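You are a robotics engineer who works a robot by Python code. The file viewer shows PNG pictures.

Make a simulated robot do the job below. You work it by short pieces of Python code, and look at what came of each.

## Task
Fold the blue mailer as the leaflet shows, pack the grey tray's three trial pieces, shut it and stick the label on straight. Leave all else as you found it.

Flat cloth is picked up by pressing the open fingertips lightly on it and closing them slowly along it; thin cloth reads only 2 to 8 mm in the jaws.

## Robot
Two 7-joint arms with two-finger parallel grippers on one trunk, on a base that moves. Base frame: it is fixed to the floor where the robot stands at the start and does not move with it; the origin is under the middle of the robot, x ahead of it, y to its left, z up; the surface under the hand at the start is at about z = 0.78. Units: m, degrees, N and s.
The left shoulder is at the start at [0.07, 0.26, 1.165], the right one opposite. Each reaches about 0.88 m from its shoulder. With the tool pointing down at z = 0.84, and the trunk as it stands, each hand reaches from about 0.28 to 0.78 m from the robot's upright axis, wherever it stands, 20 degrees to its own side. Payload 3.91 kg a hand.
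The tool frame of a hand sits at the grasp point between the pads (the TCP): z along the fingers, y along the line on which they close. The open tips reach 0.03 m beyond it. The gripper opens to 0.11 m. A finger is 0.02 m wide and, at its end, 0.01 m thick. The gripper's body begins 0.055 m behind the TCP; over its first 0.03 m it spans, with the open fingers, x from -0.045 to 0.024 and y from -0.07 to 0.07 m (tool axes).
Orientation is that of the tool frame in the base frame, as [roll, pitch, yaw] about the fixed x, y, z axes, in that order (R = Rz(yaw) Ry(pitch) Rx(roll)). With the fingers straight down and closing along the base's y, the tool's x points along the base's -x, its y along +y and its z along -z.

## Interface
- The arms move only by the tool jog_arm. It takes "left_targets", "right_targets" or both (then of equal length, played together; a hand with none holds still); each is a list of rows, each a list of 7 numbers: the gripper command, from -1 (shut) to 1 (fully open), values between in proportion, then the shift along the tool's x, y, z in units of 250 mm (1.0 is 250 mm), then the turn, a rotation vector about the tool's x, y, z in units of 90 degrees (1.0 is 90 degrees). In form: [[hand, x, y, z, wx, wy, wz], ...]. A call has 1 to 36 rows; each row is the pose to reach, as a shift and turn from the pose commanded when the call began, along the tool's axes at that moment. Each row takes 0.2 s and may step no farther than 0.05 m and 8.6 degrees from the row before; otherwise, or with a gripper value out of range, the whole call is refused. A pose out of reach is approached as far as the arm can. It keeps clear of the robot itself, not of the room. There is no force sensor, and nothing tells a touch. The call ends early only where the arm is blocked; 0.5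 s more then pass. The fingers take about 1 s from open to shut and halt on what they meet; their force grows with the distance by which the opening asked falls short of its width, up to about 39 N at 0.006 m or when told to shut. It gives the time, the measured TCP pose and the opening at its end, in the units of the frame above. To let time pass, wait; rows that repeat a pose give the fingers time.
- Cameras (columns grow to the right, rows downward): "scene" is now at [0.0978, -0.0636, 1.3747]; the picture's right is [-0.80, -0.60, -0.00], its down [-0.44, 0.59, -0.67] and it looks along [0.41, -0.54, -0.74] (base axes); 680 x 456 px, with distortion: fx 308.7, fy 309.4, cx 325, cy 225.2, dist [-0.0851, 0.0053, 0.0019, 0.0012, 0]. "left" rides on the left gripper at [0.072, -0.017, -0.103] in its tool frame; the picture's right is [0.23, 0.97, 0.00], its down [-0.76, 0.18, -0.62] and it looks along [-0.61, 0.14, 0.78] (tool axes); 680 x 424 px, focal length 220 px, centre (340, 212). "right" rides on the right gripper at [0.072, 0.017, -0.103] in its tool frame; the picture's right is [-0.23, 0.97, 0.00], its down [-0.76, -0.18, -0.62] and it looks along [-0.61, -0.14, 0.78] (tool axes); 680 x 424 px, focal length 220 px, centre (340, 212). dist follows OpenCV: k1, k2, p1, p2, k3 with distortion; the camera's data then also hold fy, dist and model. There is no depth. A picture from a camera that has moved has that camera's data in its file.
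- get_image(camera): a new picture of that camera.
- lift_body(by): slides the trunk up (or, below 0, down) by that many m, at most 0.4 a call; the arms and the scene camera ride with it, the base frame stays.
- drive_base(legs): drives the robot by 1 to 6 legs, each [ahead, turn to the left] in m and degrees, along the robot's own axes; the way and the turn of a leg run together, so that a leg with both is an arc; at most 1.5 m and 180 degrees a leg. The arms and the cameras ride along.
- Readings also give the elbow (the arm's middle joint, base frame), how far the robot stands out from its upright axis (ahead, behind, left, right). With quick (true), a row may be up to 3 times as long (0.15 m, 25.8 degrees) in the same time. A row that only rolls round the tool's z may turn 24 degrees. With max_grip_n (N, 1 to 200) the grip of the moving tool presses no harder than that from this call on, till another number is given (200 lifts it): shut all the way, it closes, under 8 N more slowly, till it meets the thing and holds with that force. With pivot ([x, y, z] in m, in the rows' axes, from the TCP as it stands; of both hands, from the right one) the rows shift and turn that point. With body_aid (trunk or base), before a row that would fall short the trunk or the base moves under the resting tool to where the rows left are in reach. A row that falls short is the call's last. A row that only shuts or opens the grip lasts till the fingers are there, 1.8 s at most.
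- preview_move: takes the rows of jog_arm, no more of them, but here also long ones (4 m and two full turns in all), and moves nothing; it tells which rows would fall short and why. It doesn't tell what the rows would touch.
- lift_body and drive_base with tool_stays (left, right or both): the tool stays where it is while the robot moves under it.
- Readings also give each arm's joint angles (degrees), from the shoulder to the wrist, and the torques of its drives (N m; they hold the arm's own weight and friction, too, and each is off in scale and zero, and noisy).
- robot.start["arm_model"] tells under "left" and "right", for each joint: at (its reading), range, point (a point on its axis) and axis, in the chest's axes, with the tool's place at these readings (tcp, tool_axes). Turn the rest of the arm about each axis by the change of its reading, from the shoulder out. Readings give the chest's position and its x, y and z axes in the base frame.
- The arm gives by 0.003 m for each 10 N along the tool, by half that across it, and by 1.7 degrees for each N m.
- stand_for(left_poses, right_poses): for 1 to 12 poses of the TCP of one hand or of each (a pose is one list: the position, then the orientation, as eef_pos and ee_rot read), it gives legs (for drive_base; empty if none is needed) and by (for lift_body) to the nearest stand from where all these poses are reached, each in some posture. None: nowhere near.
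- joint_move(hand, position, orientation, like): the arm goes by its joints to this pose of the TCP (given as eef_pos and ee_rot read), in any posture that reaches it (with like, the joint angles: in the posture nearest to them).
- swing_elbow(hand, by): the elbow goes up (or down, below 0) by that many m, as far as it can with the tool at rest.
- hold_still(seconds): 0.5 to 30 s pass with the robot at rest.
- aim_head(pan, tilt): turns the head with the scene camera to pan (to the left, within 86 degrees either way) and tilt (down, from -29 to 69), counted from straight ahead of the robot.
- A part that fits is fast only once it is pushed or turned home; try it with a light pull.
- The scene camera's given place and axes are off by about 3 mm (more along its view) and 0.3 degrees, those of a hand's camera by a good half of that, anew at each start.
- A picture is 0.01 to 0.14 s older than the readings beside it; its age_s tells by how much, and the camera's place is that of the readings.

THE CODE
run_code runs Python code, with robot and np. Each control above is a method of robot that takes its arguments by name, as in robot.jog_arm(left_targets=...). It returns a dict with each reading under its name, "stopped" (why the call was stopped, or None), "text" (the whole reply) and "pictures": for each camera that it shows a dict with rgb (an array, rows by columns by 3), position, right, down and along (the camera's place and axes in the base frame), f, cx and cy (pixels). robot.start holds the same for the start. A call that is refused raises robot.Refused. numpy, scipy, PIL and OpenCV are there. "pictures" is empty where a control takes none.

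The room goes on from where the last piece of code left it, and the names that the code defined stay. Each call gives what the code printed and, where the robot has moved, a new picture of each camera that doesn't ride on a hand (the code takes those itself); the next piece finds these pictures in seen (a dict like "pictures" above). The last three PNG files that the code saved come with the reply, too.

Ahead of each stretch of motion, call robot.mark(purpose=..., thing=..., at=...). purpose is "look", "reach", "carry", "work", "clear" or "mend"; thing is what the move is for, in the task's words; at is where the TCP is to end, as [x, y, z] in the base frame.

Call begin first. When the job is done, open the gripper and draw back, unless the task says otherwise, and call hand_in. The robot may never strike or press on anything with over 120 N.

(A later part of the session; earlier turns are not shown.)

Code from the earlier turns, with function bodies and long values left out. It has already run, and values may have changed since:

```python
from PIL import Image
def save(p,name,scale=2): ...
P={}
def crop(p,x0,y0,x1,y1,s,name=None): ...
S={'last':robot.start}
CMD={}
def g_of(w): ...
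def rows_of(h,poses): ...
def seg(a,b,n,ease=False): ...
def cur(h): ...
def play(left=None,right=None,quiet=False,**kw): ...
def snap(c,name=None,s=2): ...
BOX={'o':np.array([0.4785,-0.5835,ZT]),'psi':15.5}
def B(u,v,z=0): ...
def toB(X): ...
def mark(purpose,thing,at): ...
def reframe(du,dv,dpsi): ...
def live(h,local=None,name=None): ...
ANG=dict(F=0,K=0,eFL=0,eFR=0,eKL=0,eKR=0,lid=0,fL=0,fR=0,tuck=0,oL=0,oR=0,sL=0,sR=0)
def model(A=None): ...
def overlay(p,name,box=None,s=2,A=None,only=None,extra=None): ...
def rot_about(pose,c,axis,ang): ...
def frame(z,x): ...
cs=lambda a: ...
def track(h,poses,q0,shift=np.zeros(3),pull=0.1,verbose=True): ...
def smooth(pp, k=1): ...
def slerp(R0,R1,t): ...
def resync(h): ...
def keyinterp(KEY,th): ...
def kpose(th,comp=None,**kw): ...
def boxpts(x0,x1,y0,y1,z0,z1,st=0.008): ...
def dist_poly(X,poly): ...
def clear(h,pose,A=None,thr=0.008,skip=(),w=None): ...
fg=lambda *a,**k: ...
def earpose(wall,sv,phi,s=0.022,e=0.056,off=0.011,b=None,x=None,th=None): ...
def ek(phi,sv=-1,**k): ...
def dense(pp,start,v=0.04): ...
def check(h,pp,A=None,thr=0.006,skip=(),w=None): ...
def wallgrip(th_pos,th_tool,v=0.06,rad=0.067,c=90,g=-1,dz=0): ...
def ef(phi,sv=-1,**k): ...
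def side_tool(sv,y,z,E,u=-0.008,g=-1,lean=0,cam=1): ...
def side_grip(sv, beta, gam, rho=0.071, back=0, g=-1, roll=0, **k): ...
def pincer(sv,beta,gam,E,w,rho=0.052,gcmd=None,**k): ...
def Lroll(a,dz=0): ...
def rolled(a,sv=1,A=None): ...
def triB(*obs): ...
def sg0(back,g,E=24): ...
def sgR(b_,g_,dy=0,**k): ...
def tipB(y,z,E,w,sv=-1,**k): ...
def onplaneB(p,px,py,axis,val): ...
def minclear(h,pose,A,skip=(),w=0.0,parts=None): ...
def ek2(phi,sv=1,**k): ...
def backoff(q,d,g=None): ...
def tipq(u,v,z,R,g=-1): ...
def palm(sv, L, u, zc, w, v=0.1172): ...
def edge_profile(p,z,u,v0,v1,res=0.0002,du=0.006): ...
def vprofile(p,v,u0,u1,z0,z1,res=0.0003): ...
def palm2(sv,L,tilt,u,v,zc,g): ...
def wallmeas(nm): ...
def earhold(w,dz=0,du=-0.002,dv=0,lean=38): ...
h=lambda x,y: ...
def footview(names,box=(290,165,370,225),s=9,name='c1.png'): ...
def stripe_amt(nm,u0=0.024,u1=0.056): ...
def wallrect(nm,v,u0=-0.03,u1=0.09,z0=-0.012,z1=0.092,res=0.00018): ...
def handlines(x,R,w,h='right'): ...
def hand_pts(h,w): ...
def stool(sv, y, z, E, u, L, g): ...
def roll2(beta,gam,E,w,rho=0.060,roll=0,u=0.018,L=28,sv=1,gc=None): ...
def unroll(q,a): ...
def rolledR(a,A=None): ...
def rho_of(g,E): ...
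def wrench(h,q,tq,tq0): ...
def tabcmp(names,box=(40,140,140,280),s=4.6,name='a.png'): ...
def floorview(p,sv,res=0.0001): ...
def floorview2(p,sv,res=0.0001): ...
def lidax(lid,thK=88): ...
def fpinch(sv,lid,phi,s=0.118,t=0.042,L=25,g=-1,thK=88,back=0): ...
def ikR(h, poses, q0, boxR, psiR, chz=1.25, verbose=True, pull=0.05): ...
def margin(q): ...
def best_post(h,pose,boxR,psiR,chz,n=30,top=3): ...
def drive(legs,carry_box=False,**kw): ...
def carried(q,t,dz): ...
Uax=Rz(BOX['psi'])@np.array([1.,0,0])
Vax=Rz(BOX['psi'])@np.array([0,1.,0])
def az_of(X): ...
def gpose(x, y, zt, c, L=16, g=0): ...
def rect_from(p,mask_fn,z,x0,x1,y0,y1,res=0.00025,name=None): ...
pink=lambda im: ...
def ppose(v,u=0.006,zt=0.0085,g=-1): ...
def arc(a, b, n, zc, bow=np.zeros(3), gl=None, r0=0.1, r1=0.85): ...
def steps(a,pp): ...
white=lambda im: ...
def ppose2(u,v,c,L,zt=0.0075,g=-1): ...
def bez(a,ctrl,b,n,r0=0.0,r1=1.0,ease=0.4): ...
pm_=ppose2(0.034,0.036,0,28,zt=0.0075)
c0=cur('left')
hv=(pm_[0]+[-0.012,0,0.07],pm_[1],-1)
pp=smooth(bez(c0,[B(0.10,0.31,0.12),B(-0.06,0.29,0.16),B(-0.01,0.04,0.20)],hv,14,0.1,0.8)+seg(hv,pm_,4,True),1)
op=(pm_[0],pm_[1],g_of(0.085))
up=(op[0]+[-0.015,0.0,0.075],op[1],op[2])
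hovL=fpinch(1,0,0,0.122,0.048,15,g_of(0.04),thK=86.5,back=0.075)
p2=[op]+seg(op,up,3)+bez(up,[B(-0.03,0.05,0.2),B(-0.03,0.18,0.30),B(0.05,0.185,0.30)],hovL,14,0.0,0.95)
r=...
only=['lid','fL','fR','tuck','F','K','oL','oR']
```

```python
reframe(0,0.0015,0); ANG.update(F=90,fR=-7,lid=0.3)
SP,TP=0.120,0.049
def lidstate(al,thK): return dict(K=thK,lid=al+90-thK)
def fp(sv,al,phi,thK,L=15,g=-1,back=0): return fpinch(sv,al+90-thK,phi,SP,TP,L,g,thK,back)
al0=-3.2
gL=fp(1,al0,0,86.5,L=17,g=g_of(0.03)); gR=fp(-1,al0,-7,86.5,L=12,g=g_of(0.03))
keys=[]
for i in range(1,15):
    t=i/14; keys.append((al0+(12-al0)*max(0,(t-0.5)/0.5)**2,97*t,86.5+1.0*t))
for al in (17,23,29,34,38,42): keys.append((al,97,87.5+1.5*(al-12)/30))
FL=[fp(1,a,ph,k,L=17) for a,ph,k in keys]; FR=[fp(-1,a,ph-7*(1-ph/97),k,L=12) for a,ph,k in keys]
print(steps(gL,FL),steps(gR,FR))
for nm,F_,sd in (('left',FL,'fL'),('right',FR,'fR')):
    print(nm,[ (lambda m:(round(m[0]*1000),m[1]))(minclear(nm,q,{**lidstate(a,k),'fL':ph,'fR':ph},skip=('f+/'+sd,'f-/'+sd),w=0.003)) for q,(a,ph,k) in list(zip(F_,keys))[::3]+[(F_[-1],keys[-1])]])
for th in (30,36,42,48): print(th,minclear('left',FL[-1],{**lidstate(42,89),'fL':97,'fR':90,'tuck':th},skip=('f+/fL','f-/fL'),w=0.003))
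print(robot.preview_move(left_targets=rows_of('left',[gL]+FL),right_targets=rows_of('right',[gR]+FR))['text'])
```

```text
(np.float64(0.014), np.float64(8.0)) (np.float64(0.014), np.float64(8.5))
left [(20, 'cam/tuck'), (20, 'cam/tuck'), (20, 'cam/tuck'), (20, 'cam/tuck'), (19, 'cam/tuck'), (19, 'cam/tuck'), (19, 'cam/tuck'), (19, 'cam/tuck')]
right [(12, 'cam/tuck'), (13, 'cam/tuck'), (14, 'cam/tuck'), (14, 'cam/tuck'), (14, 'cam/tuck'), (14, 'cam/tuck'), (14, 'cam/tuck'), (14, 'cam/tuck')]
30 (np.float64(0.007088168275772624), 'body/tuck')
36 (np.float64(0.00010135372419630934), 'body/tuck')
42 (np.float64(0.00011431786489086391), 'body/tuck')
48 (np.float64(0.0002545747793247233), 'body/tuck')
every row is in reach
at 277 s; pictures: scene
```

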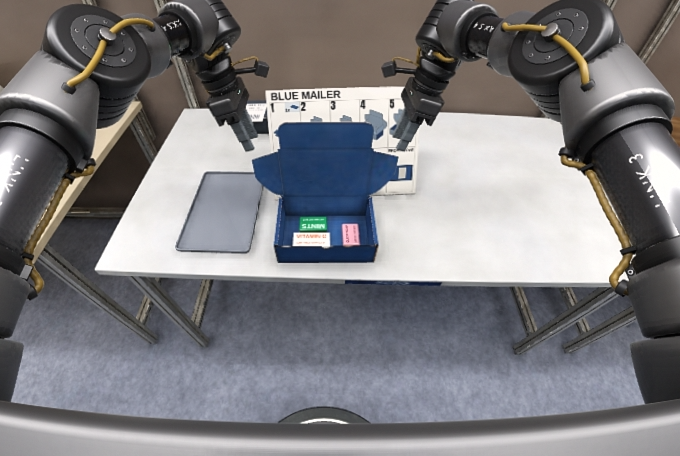

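```python
keys[-1]=(42,93,89); keys[-2]=(38,95,88.8)
for L_ in (22,27,32):
    gL_=fp(1,al0,0,86.5,L=L_,g=g_of(0.03)); FL_=[fp(1,a,ph,k,L=L_) for a,ph,k in keys]
    print(L_,[(th,round(1000*minclear('left',FL_[-1],{**lidstate(42,89),'fL':93,'fR':90,'tuck':th},skip=('f+/fL','f-/fL'),w=0.003)[0])) for th in (0,36,42,48,54,60)])
    print(robot.preview_move(left_targets=rows_of('left',[gL_]+FL_))['text'])
```

```text
22 [(0, 25), (36, 11), (42, 4), (48, 1), (54, 0), (60, 2)]
every row is in reach
27 [(0, 26), (36, 17), (42, 10), (48, 5), (54, 1), (60, 0)]
left hand would fall short: row 21 (row 21: joint 3, 5 at its end (1 is at the shoulder); short by 0.012 m and 5.0 degrees; another posture of the arm reaches the last pose; with body_aid the robot looks for a place from which the rows are in reach)
32 [(0, 24), (36, 24), (42, 17), (48, 11), (54, 5), (60, 0)]
left hand would fall short: row 20, 21 (row 20: joint 3, 5 at its end (1 is at the shoulder); short by 0.012 m and 5.0 degrees; another posture of the arm reaches the last pose; with body_aid the robot looks for a place from which the rows are in reach)
at 277 s; pictures: scene
```

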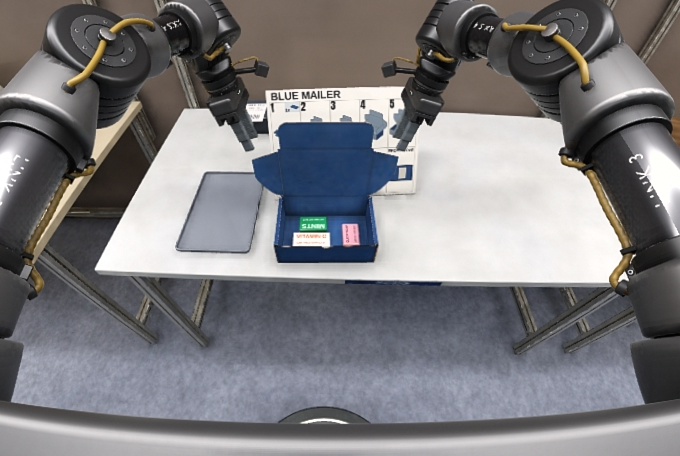

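```python
keys=keys[:14]+[(17,97,87.8),(23,97,88.1),(29,97,88.4),(35,96,88.7),(40,93,89)]
LL=21
gL=fp(1,al0,0,86.5,L=LL,g=g_of(0.03)); FL=[fp(1,a,ph,k,L=LL) for a,ph,k in keys]
FR=[fp(-1,a,ph-7*(1-ph/97) if a<30 else ph,k,L=12) for a,ph,k in keys]
e=FL[-1]; o_=(e[0],e[1],g_of(0.022))
w1=backoff(o_,0.02); w2=backoff(o_,0.042); 
w2=rot_about(w2,w2[0]+0.03*w2[1][:,2],np.array([0,0,1.]),-6)
w3=rot_about((w2[0]+0.03*Vax-0.005*Uax,w2[1],w2[2]),w2[0]+0.03*Vax,np.array([0,0,1.]),-8)
print(robot.preview_move(left_targets=rows_of('left',[gL]+FL+[w1,w2,w3]))['text'])
A_={**lidstate(40,89),'fL':90,'fR':90,'tuck':40}
for q in (e,o_,w1,w2,w3): print(clear('left',q,A_,thr=0.012))
```

```text
left hand would fall short: row 22 (row 22: joint 3, 5 at its end (1 is at the shoulder); short by 0.019 m and 5.0 degrees; another posture of the arm reaches the last pose; with body_aid the robot looks for a place from which the rows are in reach)
['f+/fL 2', 'f-/fL 2', 'body/tuck 5']
['f-/fL 8', 'body/tuck 5']
['f-/fL 8', 'body/tuck 7']
['f-/fL 9']
[]
at 277 s; pictures: scene
```

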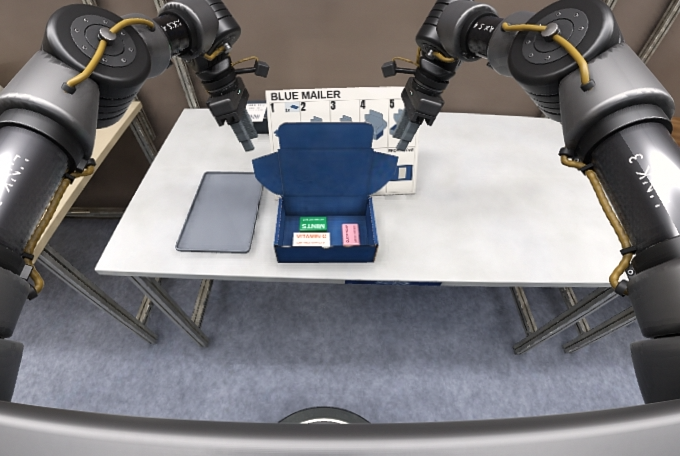

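```python
def wout(e,d,yaw,w,pitch=0,dv=0):
    q=backoff(e,d,g_of(w)); tip=q[0]+0.03*q[1][:,2]
    q=rot_about(q,tip,q[1][:,0],-yaw); q=rot_about(q,tip,Vax,pitch)
    return (q[0]+dv*Vax,q[1],q[2])
W_=[wout(e,0.004,4,0.026),wout(e,0.012,11,0.032),wout(e,0.024,18,0.034),wout(e,0.038,24,0.034),wout(e,0.045,28,0.034,3,0.02),wout(e,0.045,30,0.034,8,0.05)]
for q in W_: print(np.round(toB(q[0]-0.19*q[1][:,2]),3),clear('left',q,A_,thr=0.012))
print(robot.preview_move(left_targets=rows_of('left',[gL]+FL+W_))['text'])
```

```text
[-0.207  0.119  0.231] ['f-/fL 10', 'body/tuck 7']
[-0.212  0.146  0.232] ['body/tuck 8']
[-0.217  0.172  0.234] []
[-0.223  0.193  0.236] []
[-0.219  0.227  0.244] []
[-0.207  0.263  0.256] []
every row is in reach
at 277 s; pictures: scene
```

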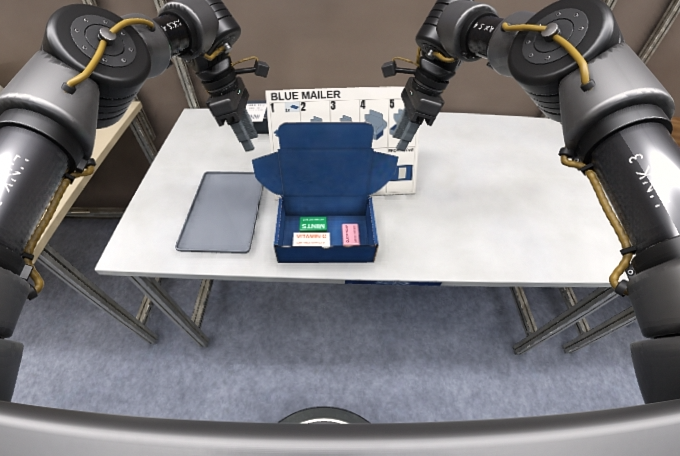

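```python
mark('reach',"lid's two side flaps",gR[0])
cl,cr=cur('left'),cur('right')
aL=seg(cl,gL,5,True); aR=seg(cr,gR,5,True)
A0_={**lidstate(al0,86.5),'fL':0,'fR':-7}
check('left',aL,A0_,thr=0.008); check('right',aR,A0_,thr=0.008)
r=play(left=aL,right=aR,quiet=True)
live('left',name='l73'); live('right',name='r73')
```

```text
live left tcp [ 88.1 159.5 197.7] err [0.3 0.5 1. ] [-0.   0.1 -0.3] 
  live right tcp [  92.5 -158.7  193.3] err [-1.3 -0.1 -3. ] [ 0.  -0.4  0.1]
at 280 s; pictures: scene, l73.png, r73.png
```

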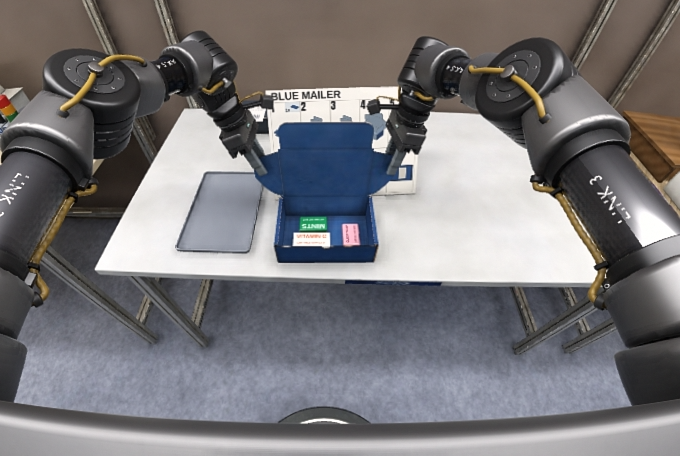

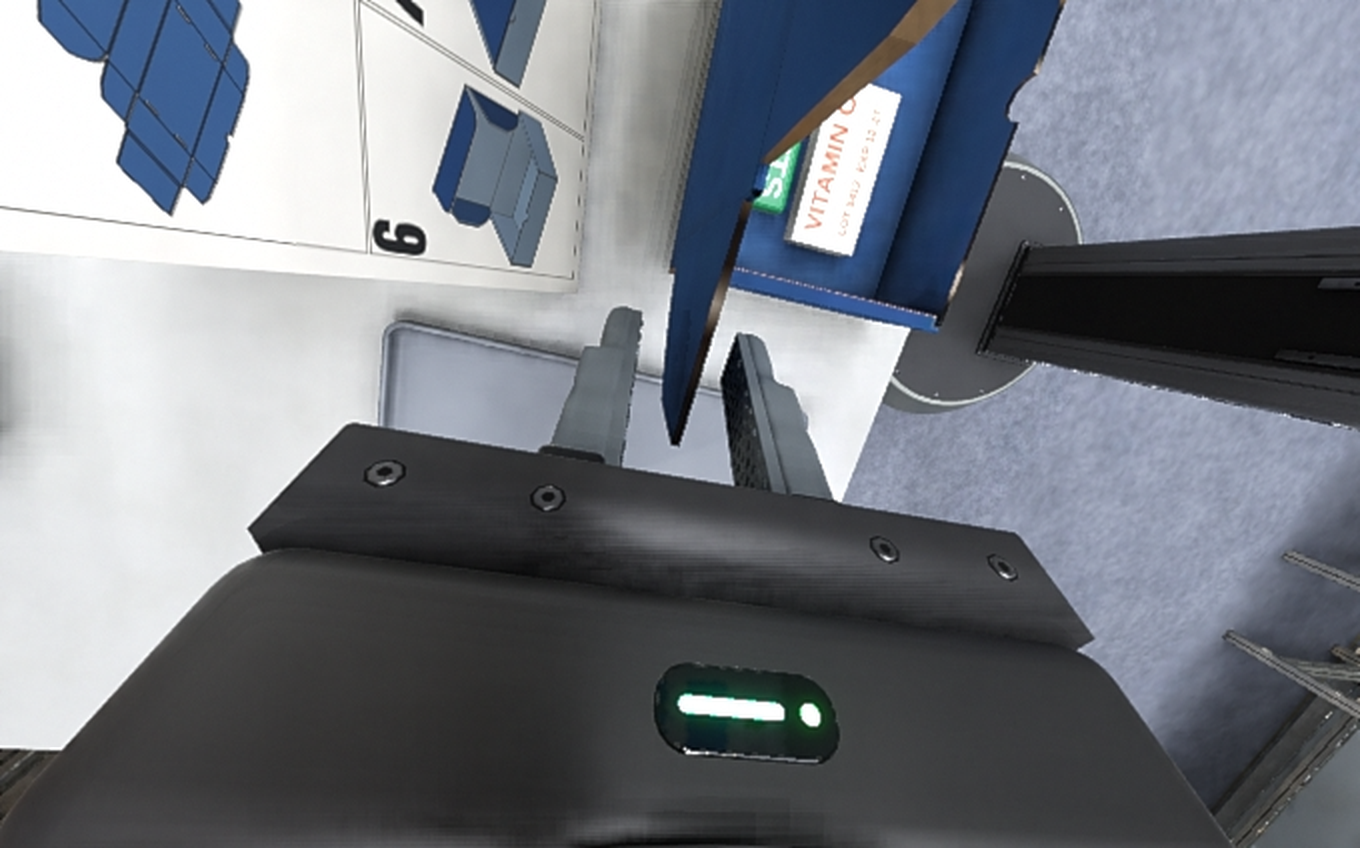

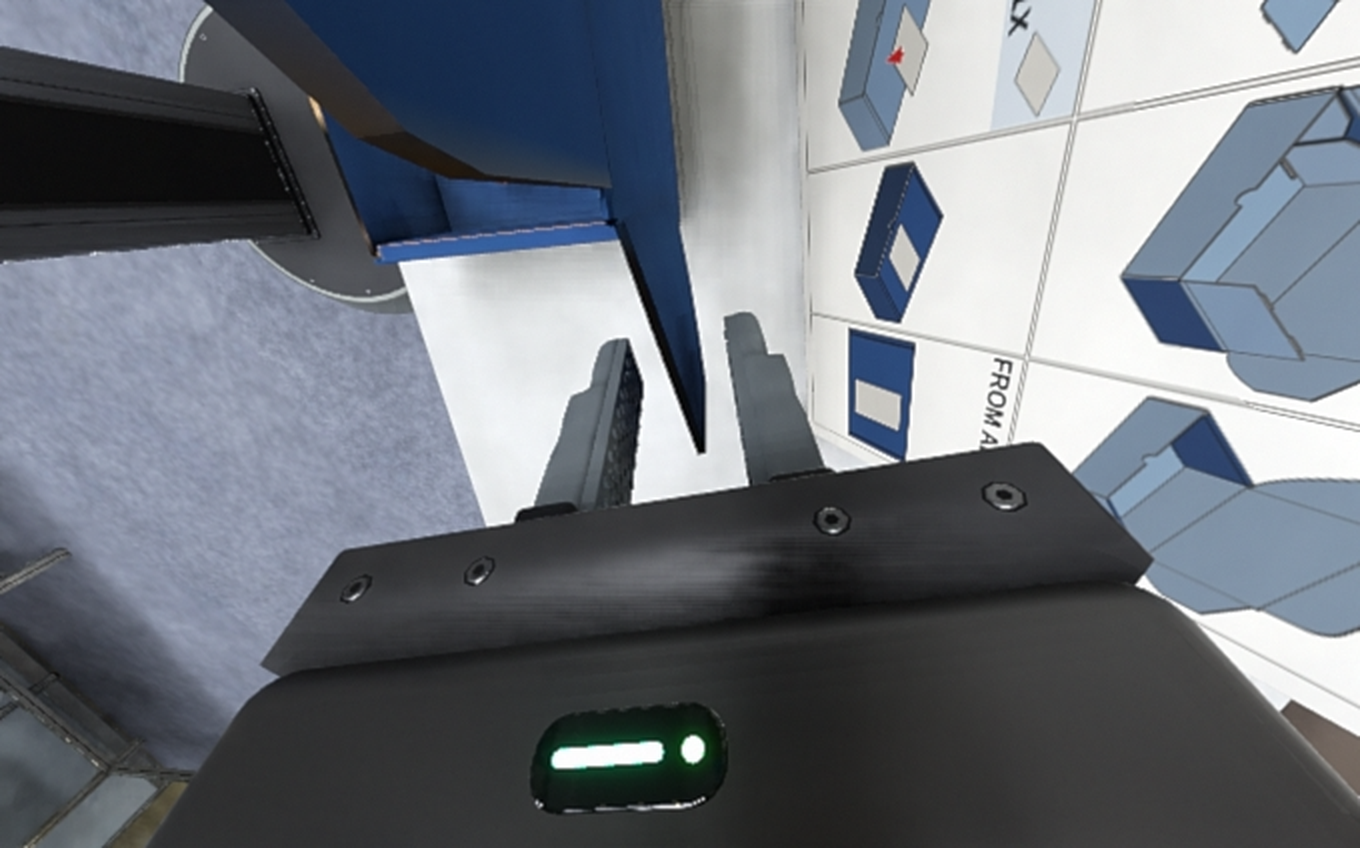

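```python
CMD['right']=(CMD['right'][0]+[0,0,-0.001],CMD['right'][1])
mark('work',"lid's side flaps: fold them inward",FR[13][0])
sL=(gL[0],gL[1],-1); sR=(CMD['right'][0],gR[1],-1)
r=play(left=[sL],right=[sR],max_grip_n=18,quiet=True); print(r['left_width'],r['right_width'])
if 0.0003<r['left_width']<0.005 and 0.0003<r['right_width']<0.005:
    r=play(left=FL[:14],right=FR[:14])
    live('left'); live('right'); P['l74']=P['last_left']; P['r74']=P['last_right']
    A_={**lidstate(12,87.5),'fL':97,'fR':97}
    overlay(P['l74'],'a.png',None,2,A=A_,only=only); overlay(P['r74'],'b.png',None,2,A=A_,only=only)
```

```text
0.0024 0.0024
t 285.5 stopped None
  left [0.3809, 0.042, 0.9643] [178.0, -32.5, 8.8] w 0.0024 err mm [ 1.9 -0.6  0.1] deg [-0.3  0.4 -0.3]
     q [93.1, 12.2, -105.9, 94.4, -72.2, -30.6, -1.1] tq [27.17, 2.81, 7.29, -1.02, -0.49, -0.93, 0.26] elb [0.2104, 0.2529, 1.2643]
  right [0.3851, -0.1676, 0.9628] [-178.7, -24.1, -5.8] w 0.0024 err mm [ 1.7 -2.2 -1.4] deg [-0.3 -0.2  0.4]
     q [93.8, 13.7, -104.6, 90.0, -71.8, -20.0, -8.2] tq [30.8, 0.77, 8.69, -1.63, -0.06, -0.94, 0.09] elb [0.2158, -0.3793, 1.2679]
  base [-0.2332, -0.0645, 0.4] chest [-0.2326, -0.0634, 1.2496] out [0.659, 0.284, 0.378, 0.391]
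  live left tcp [  9.9 104.  184.9] err [ 2.7 -0.   0.7] [-0.4  0.4 -0.6] 
  live right tcp [   7.9 -106.   185.4] err [ 0.6 -1.9  1.2] [-0.4 -0.3  0.4]
at 286 s; pictures: scene, a.png, b.png
```

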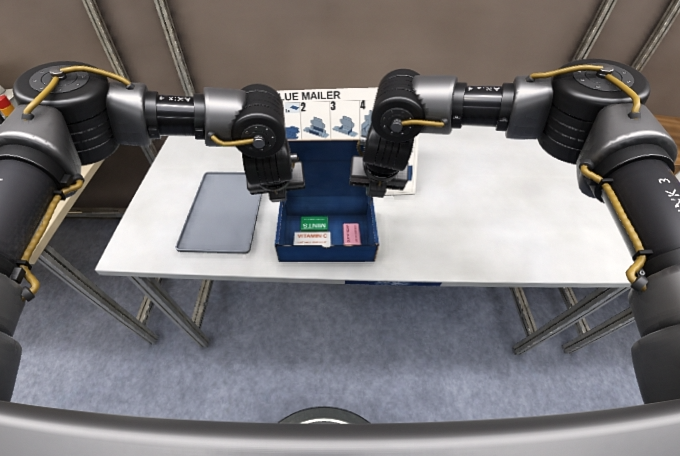

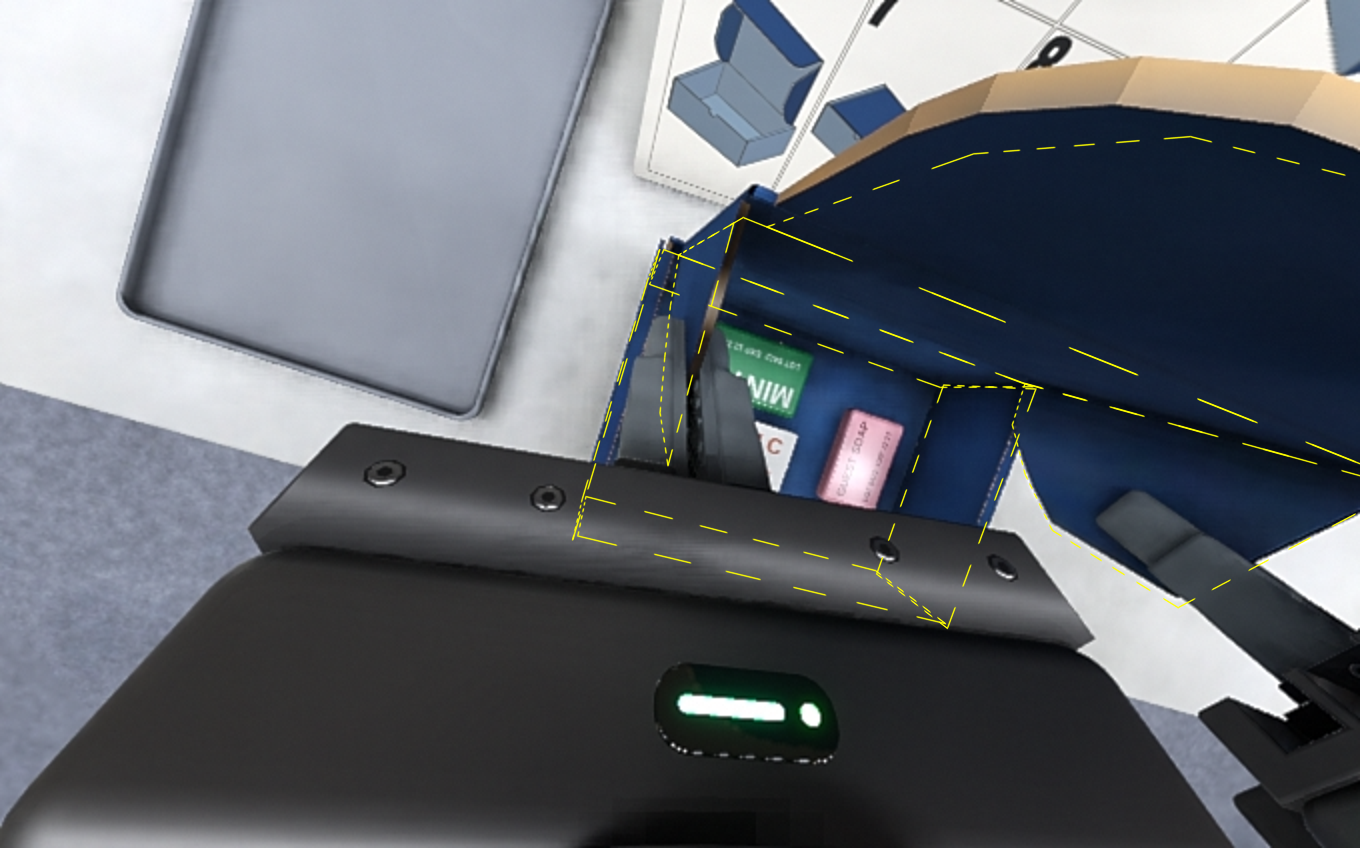

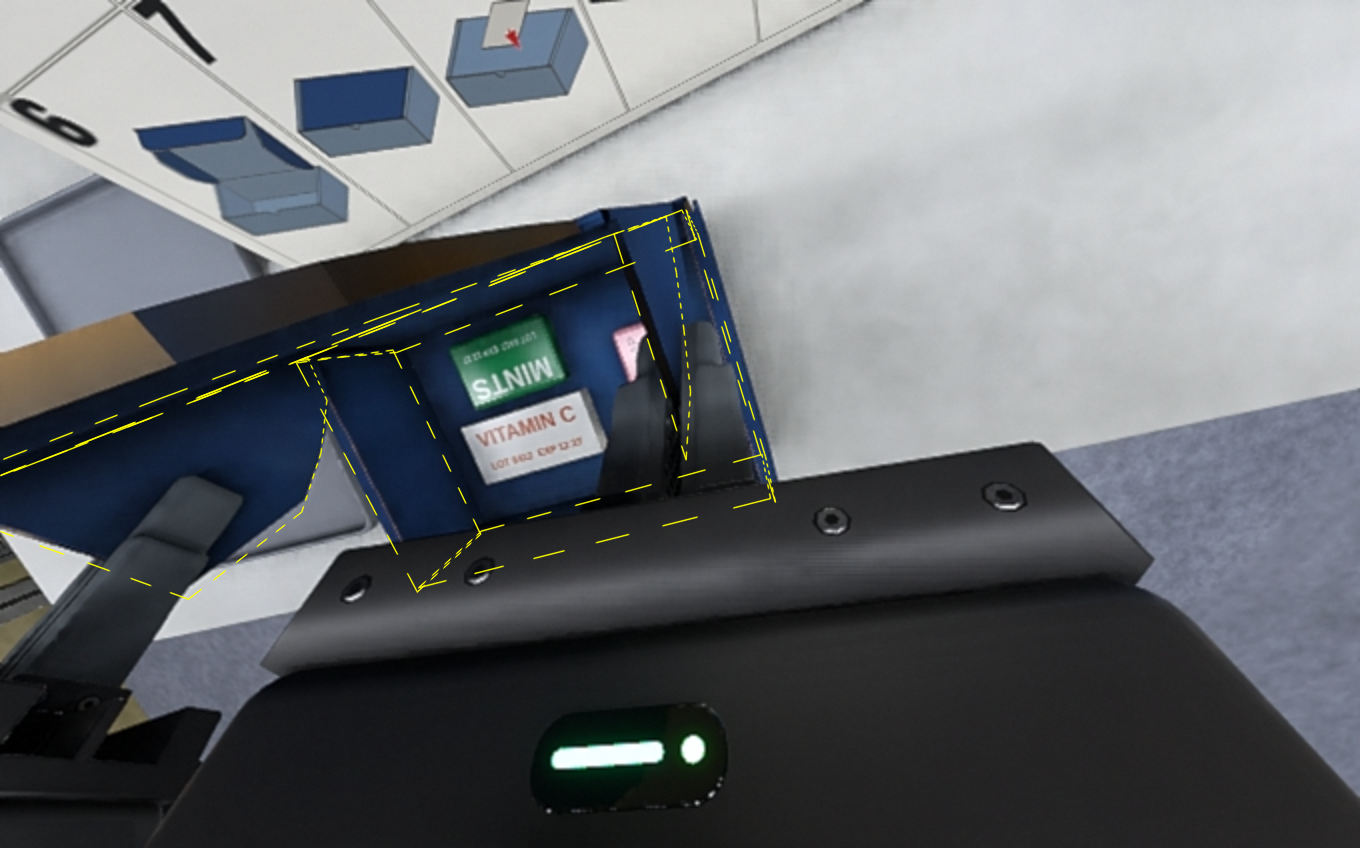

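```python
mark('work','lid: lower it so the side flaps enter the box',FR[-1][0])
r=play(left=FL[14:],right=FR[14:])
live('left'); live('right'); P['l75']=P['last_left']; P['r75']=P['last_right']
A_={**lidstate(40,89),'fL':93,'fR':93}
overlay(P['l75'],'a.png',None,2,A=A_,only=only); overlay(P['r75'],'b.png',None,2,A=A_,only=only)
```

```text
t 287.1 stopped None
  left [0.3375, 0.0429, 0.9191] [175.9, -60.7, 6.9] w 0.0024 err mm [ 2.6 -2.2  1.6] deg [-0.1  0.2 -0.2]
     q [91.3, -4.8, -135.3, 106.1, -84.0, -64.8, 46.9] tq [25.4, 1.27, 3.57, -0.77, -0.86, -0.23, 0.27] elb [0.2103, 0.1482, 1.2379]
  right [0.341, -0.1717, 0.9179] [-177.2, -52.1, -3.0] w 0.0024 err mm [ 1.6 -2.   0.4] deg [-0.2 -0.2  0.3]
     q [87.0, 11.3, -118.2, 108.6, -72.7, -63.4, 13.8] tq [25.73, -0.09, 7.74, 0.96, 0.0, -1.45, 0.17] elb [0.2146, -0.3654, 1.2144]
  base [-0.2332, -0.0645, 0.4] chest [-0.2325, -0.0632, 1.2493] out [0.602, 0.284, 0.323, 0.377]
  live left tcp [-35.2 106.3 138.6] err [ 1.6 -1.1  1.1] [-0.1  0.3 -0.4] 
  live right tcp [ -36.2 -109.1  137.2] err [ 0.6 -1.6 -0.2] [-0.3 -0.4  0.3]
at 287 s; pictures: scene, a.png, b.png
```

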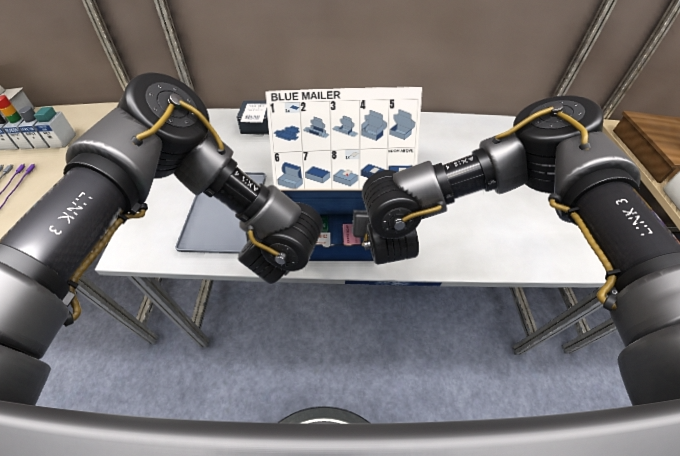

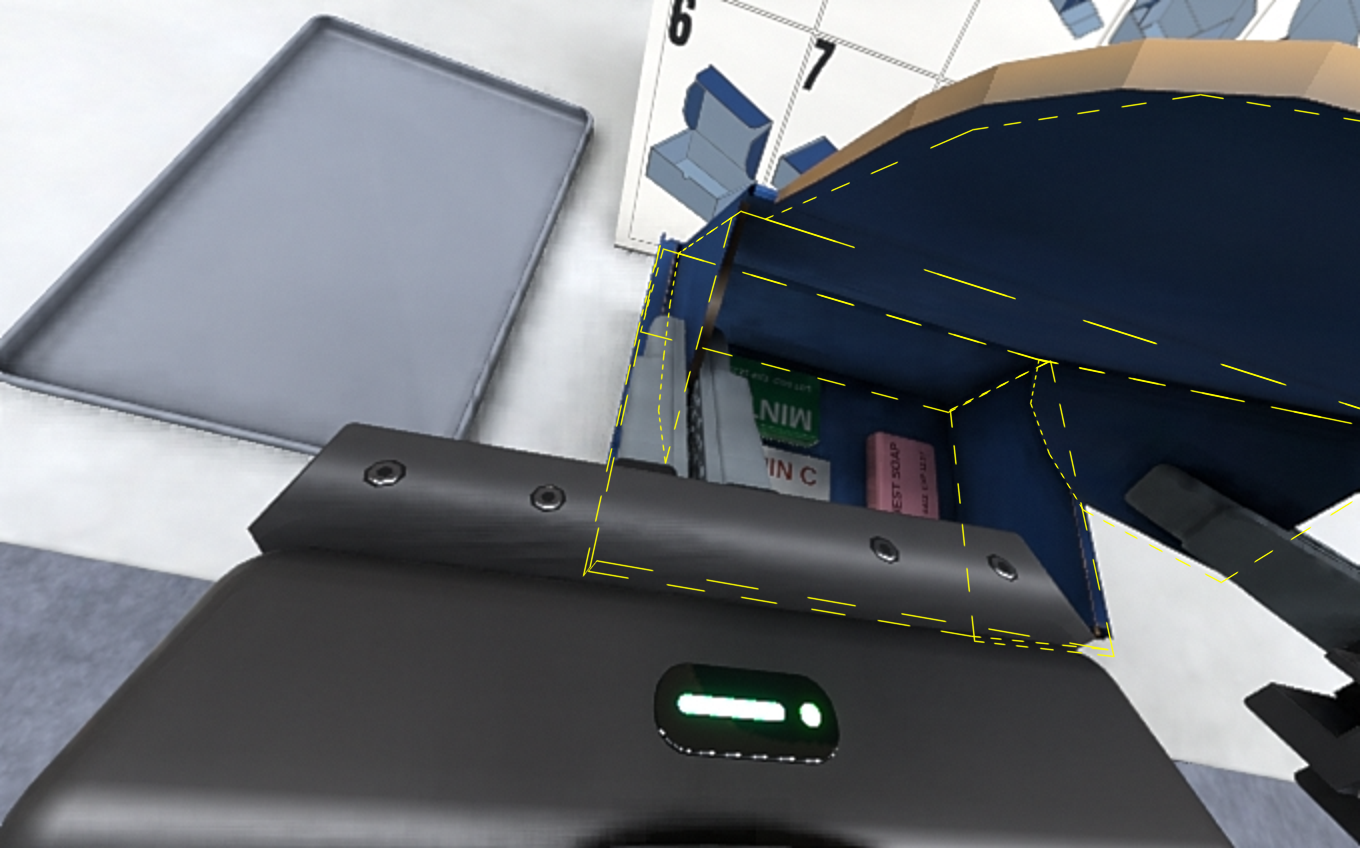

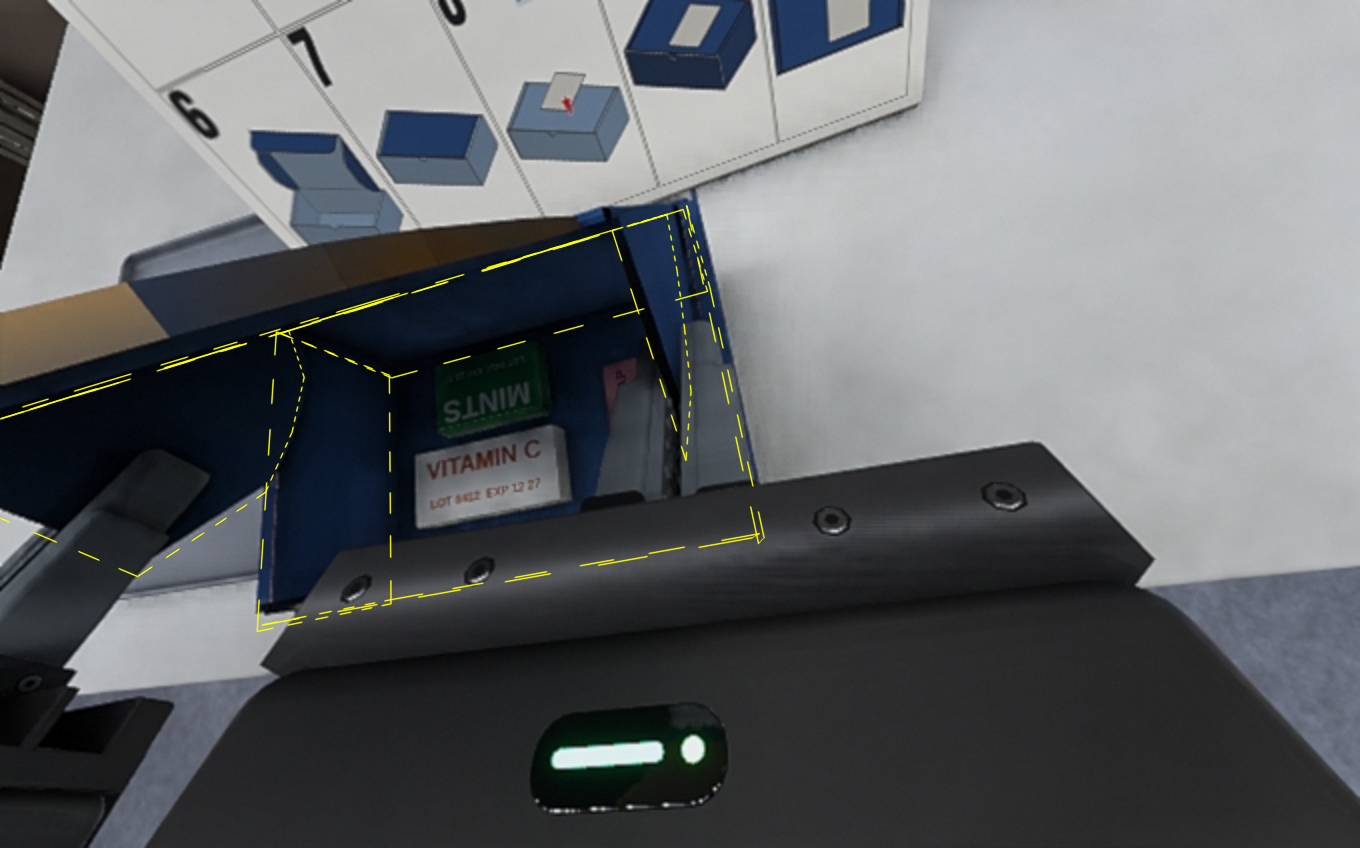

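```python
def bright(p,box,s,gam=0.55):
    a=np.array(crop(p,*box,s)).astype(float); return Image.fromarray(np.clip((a/255)**gam*255*1.15,0,255).astype(np.uint8))
im=Image.new('RGB',(1500,1000)); im.paste(bright(P['l75'],(460,160,610,340),5),(0,0)); im.paste(bright(P['r75'],(60,150,210,330),5),(750,0)); im.save('a.png')
print('lid corners',triB((P['l75'],*h(752,190)),(P['l74'],*h(752,190))))
for nm,p_,px in (('L cam, lid corner L',P['l75'],(752,192)),('R cam, lid corner R',P['r75'],(607,213))):
    X=onplaneB(p_,*h(*px),1,0.110 if 'L c' in nm else -0.110); print(nm,X)
print('model crease',np.round(model({**lidstate(40,89)})['lid'][1]*1000,1))
print('front top R corner',onplaneB(P['l75'],*h(1100,636),2,0.077),'front top L corner',onplaneB(P['r75'],*h(262,610),2,0.077))
```

```text
lid corners (array([114.3,  83.5,  95.8]), [array([-2.9 , -0.89]), array([2.97, 1.52])])
L cam, lid corner L [-21.  110.  198.2]
R cam, lid corner R [ -10.  -110.   186.5]
model crease [-18.6 110.  191.9]
front top R corner [ -71.4 -115.3   77. ] front top L corner [-69.9 118.3  77. ]
at 287 s; pictures: a.png
```

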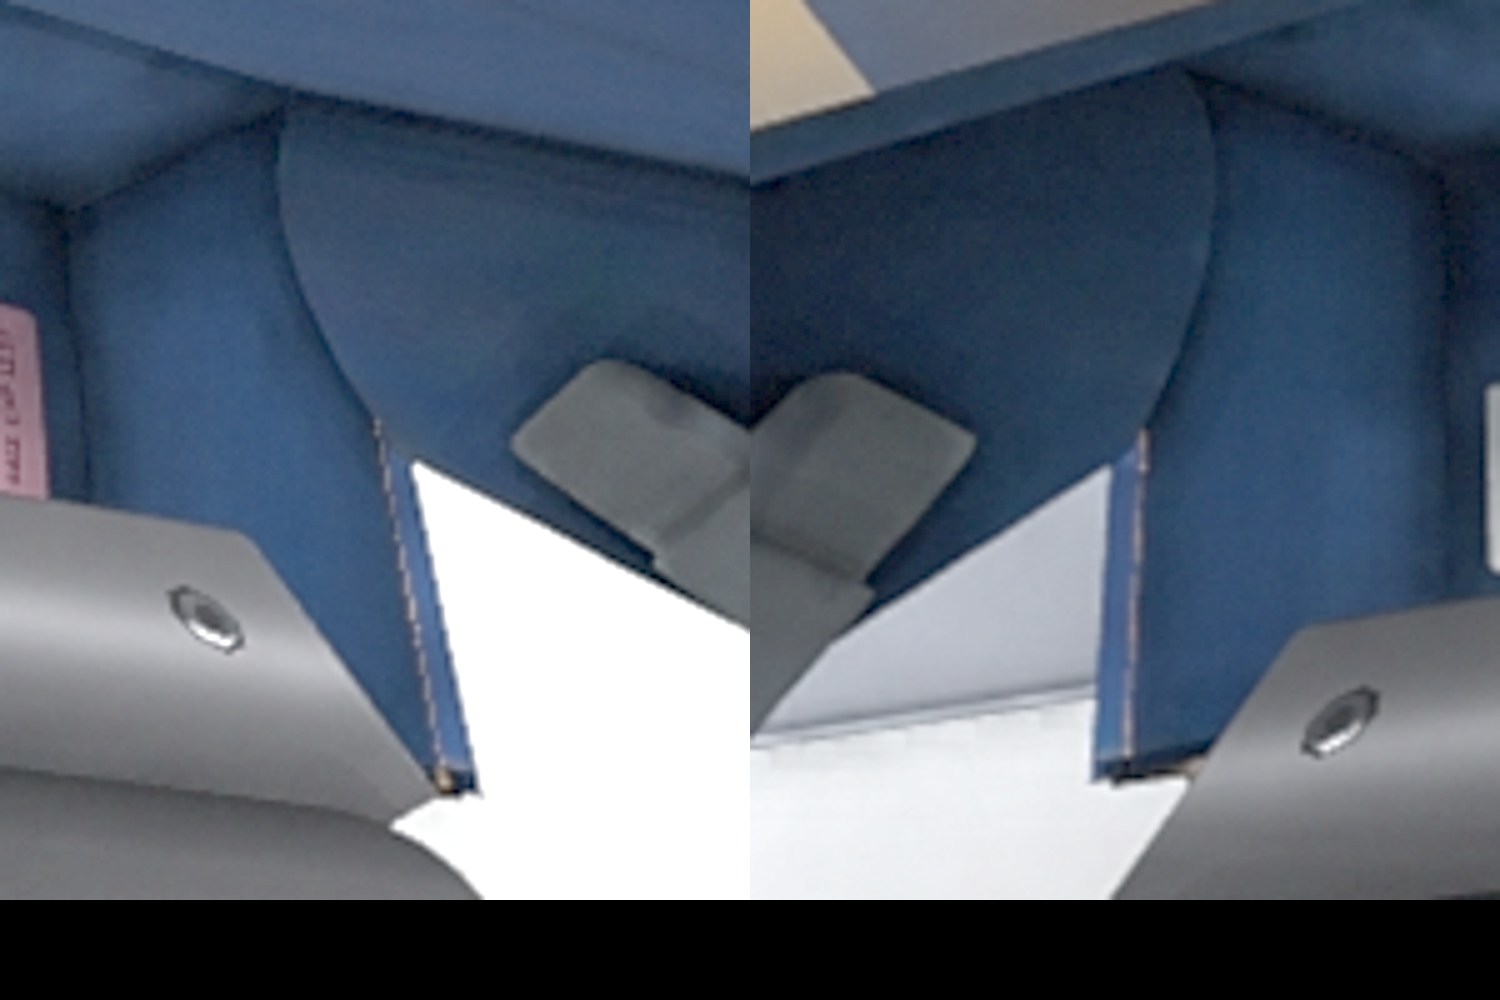

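```python
reframe(0.004,-0.001,0)
HG={'u':0.0778,'z':0.0775}
def lidpts(al,th,d1,d):
    H=np.array([HG['u'],HG['z']]); c,s=cs(al); er=np.array([-s,c]); nl=np.array([c,s]); C=H+0.150*er
    c,s=cs(al+th); D=np.array([-s,c]); N=np.array([c,s])
    return C-d1*er+0.00125*nl, C+d*D+0.00125*N, C, C+0.070*D
def strad(al,th,d1=0.042,d=0.034,v0=-0.03,tmax=22,lift=0,dw=0,tilt=None):
    A,Bq,C,E=lidpts(al,th,d1,d); dv=A-Bq; w=np.linalg.norm(dv)+dw; t=np.degrees(np.arctan2(-dv[1],dv[0]))
    t=min(t,tmax) if tilt is None else tilt
    c,s=cs(t); ey=np.array([c,-s]); ez=np.array([-s,-c])
    rel=(90-al-th)-t     # >0: the finger's outer edge touches first
    Bq=Bq-ez*0.009*max(0,np.tan(np.radians(rel)))
    m=Bq+ey*w/2-ez*(0.028+lift)
    return B(m[0],v0,m[1]),frame([ez[0],0,ez[1]],[0,-1,0]),g_of(w)
c0=cur('right'); o_=(c0[0],c0[1],g_of(0.024)); b1=backoff(o_,0.042,g_of(0.03))
hovT=strad(40,0,lift=0.022,dw=-0.01)
pp=[o_]+seg(o_,b1,2)+bez(b1,[B(-0.085,-0.17,0.19),B(-0.02,-0.20,0.31),B(0.01,-0.06,0.30)],hovT,16,0.0,0.95,ease=0.3)
print(steps(c0,pp)); print(np.round([toB(q[0]+0.03*q[1][:,2]) for q in pp],3).T)
A_={**lidstate(40,89),'fL':93,'fR':90}
check('right',pp,A_,thr=0.014)
def handdist(qa,qb,wa=0.003,wb=None):
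    from scipy.spatial import cKDTree
    Xa=np.vstack(list(hand_pts('left',wa).values()))@qa[1].T+qa[0]; Xb=np.vstack(list(hand_pts('right',(qb[2]+1)/2*0.11).values()))@qb[1].T+qb[0]
    return cKDTree(Xa).query(Xb)[0].min()
fold1=[strad(40,th) for th in (0,10,20,30,40)]
print('hands',[round(handdist(cur('left'),q),3) for q in pp[::3]+fold1])
print(robot.preview_move(right_targets=rows_of('right',pp+fold1+[strad(*k) for k in ((46,50),(54,65),(57,90),(59,112),(70,108))]))['text'])
```

```text
(np.float64(0.021), np.float64(7.2))
[[-0.017 -0.034 -0.05  -0.053 -0.054 -0.053 -0.05  -0.046 -0.04  -0.033
  -0.025 -0.018 -0.011 -0.007 -0.003 -0.001 -0.    -0.     0.   ]
 [-0.107 -0.107 -0.106 -0.119 -0.132 -0.143 -0.153 -0.159 -0.161 -0.158
  -0.15  -0.137 -0.121 -0.104 -0.086 -0.069 -0.053 -0.039 -0.03 ]
 [ 0.119  0.132  0.145  0.149  0.156  0.166  0.179  0.193  0.208  0.223
   0.236  0.245  0.251  0.254  0.253  0.25   0.245  0.239  0.23 ]]
  row 0 ['f+/fR 8']
  row 1 ['f+/fR 9']
  row 3 ['f-/fR 12']
  row 4 ['f-/fR 12']
  row 5 ['body/tuck 8']
  row 6 ['f-/tuck 10', 'body/tuck 10']
  row 7 ['f-/tuck 7', 'body/tuck 13']
hands [np.float64(0.09), np.float64(0.096), np.float64(0.123), np.float64(0.167), np.float64(0.18), np.float64(0.139), np.float64(0.098), np.float64(0.085), np.float64(0.081), np.float64(0.078), np.float64(0.075), np.float64(0.073)]
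right hand would fall short: row 16, 17, 18, 19, 20, 21, 22, 23, 24, 25 (row 16: joint 3 at its end (1 is at the shoulder); short by 0.007 m and 3.0 degrees; another posture of the arm reaches the last pose; with body_aid the robot looks for a place from which the rows are in reach)
at 287 s; pictures: scene
```

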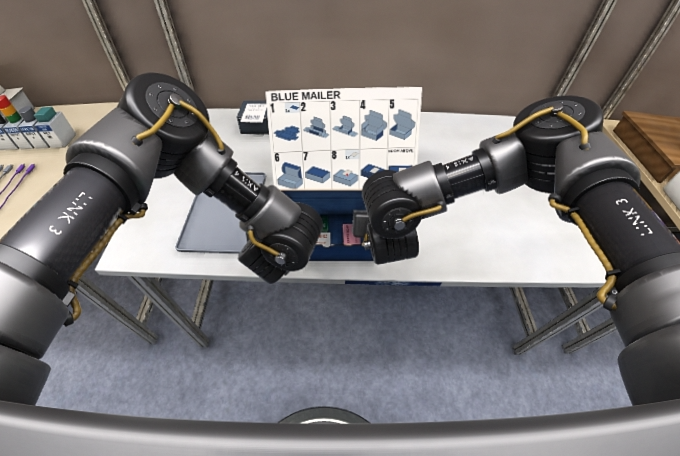

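```python
def strad(al,th,d1=0.042,d=0.034,v0=-0.03,tmax=22,lift=0,dw=0,tilt=None,lam=0):
    A,Bq,C,E=lidpts(al,th,d1,d); dv=A-Bq; w=np.linalg.norm(dv)+dw; t=np.degrees(np.arctan2(-dv[1],dv[0]))
    t=min(t,tmax) if tilt is None else tilt
    c,s=cs(t); ey=np.array([c,-s]); ez=np.array([-s,-c])
    rel=(90-al-th)-t     # >0: the finger's outer edge touches first
    Bq=Bq-ez*0.009*max(0,np.tan(np.radians(rel)))
    m=Bq+ey*w/2-ez*lift; cl,sl=cs(lam)
    R=frame([ez[0]*cl,sl,ez[1]*cl],[0,-1,0])
    return B(m[0],v0,m[1])-R@np.array([0.008*min(lam/15,1),0,0.028]),R,g_of(w)
for tm,lam,v0 in ((10,0,-0.04),(10,15,-0.03),(15,20,-0.03),(20,25,-0.03),(10,25,-0.02)):
    kw=dict(tmax=tm,lam=lam,v0=v0)
    hovT=strad(40,0,lift=0.022,dw=-0.01,**kw)
    pp=[o_]+seg(o_,b1,2)+bez(b1,[B(-0.085,-0.19,0.18),B(-0.04,-0.21,0.31),B(-0.0,-0.08,0.30)],hovT,15,0.05,0.95,ease=0.3)
    rest=[strad(*k,**kw) for k in ((40,0),(40,20),(40,40),(46,50),(54,65),(57,90),(59,112),(70,108))]
    print(tm,lam,v0,robot.preview_move(right_targets=rows_of('right',pp+rest))['text'])
    o=track('right',pp+rest,S['last']['right_joint angles'],verbose=False); print([np.round(x[0]).astype(int).tolist() for x in (o[17],o[20],o[-2],o[-1])])
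```

```text
10 0 -0.04 every row is in reach
[[109, -13, -138, 49, -66, 56, 61], [104, -9, -129, 53, -69, 44, 62], [96, 4, -112, 90, -67, -11, 85], [91, 5, -112, 97, -68, -27, 91]]
10 15 -0.03 every row is in reach
[[106, 0, -119, 56, -64, 45, 64], [100, 2, -114, 61, -64, 36, 65], [89, 15, -102, 94, -59, -15, 74], [83, 17, -100, 101, -58, -32, 73]]
15 20 -0.03 every row is in reach
[[104, -1, -122, 51, -61, 54, 62], [99, 3, -116, 57, -62, 44, 63], [86, 19, -98, 96, -56, -15, 69], [79, 21, -96, 103, -54, -32, 65]]
20 25 -0.03 every row is in reach
[[102, -1, -126, 47, -56, 64, 64], [97, 3, -118, 52, -60, 52, 63], [83, 22, -95, 97, -53, -14, 64], [75, 25, -92, 103, -49, -30, 57]]
10 25 -0.02 every row is in reach
[[102, 7, -109, 62, -61, 40, 65], [96, 9, -106, 66, -60, 33, 66], [83, 21, -95, 96, -53, -14, 65], [75, 23, -93, 102, -50, -30, 58]]
at 287 s; pictures: scene
```

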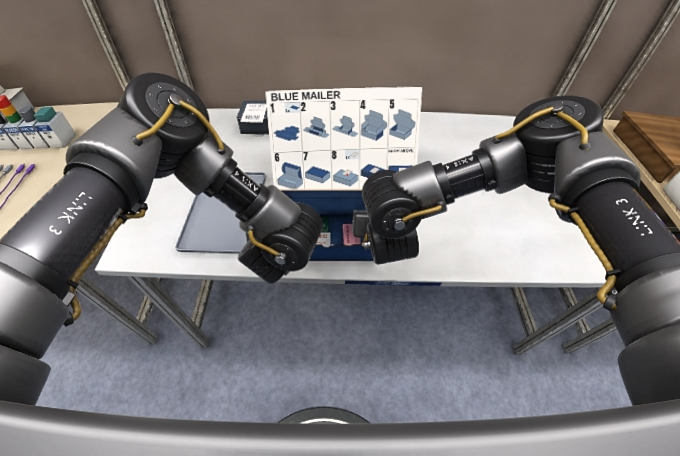

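```python
KW=dict(tmax=17,lam=15,v0=-0.03)
hovT=strad(40,0,lift=0.022,dw=-0.01,**KW)
b1=backoff(o_,0.044,g_of(0.03)); b1=(b1[0]-0.004*Vax,b1[1],b1[2])
pp=[o_]+seg(o_,b1,2)+bez(b1,[B(-0.085,-0.21,0.165),B(-0.04,-0.22,0.31),B(-0.0,-0.08,0.305)],hovT,15,0.08,0.97,ease=0.3)
print(steps(c0,pp)); check('right',pp,A_,thr=0.014)
mc_=min(minclear('right',q,A_,w=(q[2]+1)/2*0.11)[0] for q in pp[2:]); tx=robot.preview_move(right_targets=rows_of('right',pp))['text']; print(mc_,tx)
if mc_>0.009 and tx.startswith('every'):
    mark('reach',"lid's tuck flap",hovT[0])
    r=play(right=pp)
    live('right'); P['r76']=P['last_right']; live('left'); P['l76']=P['last_left']
    overlay(P['r76'],'b.png',None,2,A=A_,only=only); save(P['l76'],'a.png')
```

```text
(np.float64(0.023), np.float64(8.6))
  row 0 ['f+/fR 8']
  row 1 ['f+/fR 11']
  row 3 ['f-/fR 12']
0.011549937304529094 every row is in reach
t 292.0 stopped None
  left [0.339, 0.0433, 0.9181] [176.8, -60.6, 6.4] w 0.0024 err mm [ 4.1 -1.8  0.6] deg [0.3 0.3 0.1]
     q [91.0, -5.1, -135.5, 105.4, -84.0, -64.3, 46.7] tq [27.14, 1.19, 5.34, 0.41, -0.62, -1.02, 0.22] elb [0.2116, 0.1451, 1.2387]
  right [0.3862, -0.0927, 1.0438] [162.5, 14.2, -93.0] w 0.0665 err mm [-1.1 -0.9 -0.3] deg [-0.1 -0.1  0.3]
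     q [103.2, -9.1, -131.5, 39.5, -67.8, 63.7, 54.5] tq [30.87, 1.08, 3.39, -5.4, 0.23, 0.37, -0.17] elb [0.2054, -0.237, 1.3158]
  base [-0.2332, -0.0645, 0.4] chest [-0.2325, -0.0635, 1.2522] out [0.735, 0.284, 0.323, 0.325]
  live right tcp [  8.6 -32.9 264.3] err [-0.1 -3.4  0.2] [-0.4 -0.1  0.4] 
  live left tcp [-38.3 107.  138.9] err [ 2.5 -1.4  1.4] [ 0.4  0.4 -0. ]
at 292 s; pictures: scene, b.png, a.png
```

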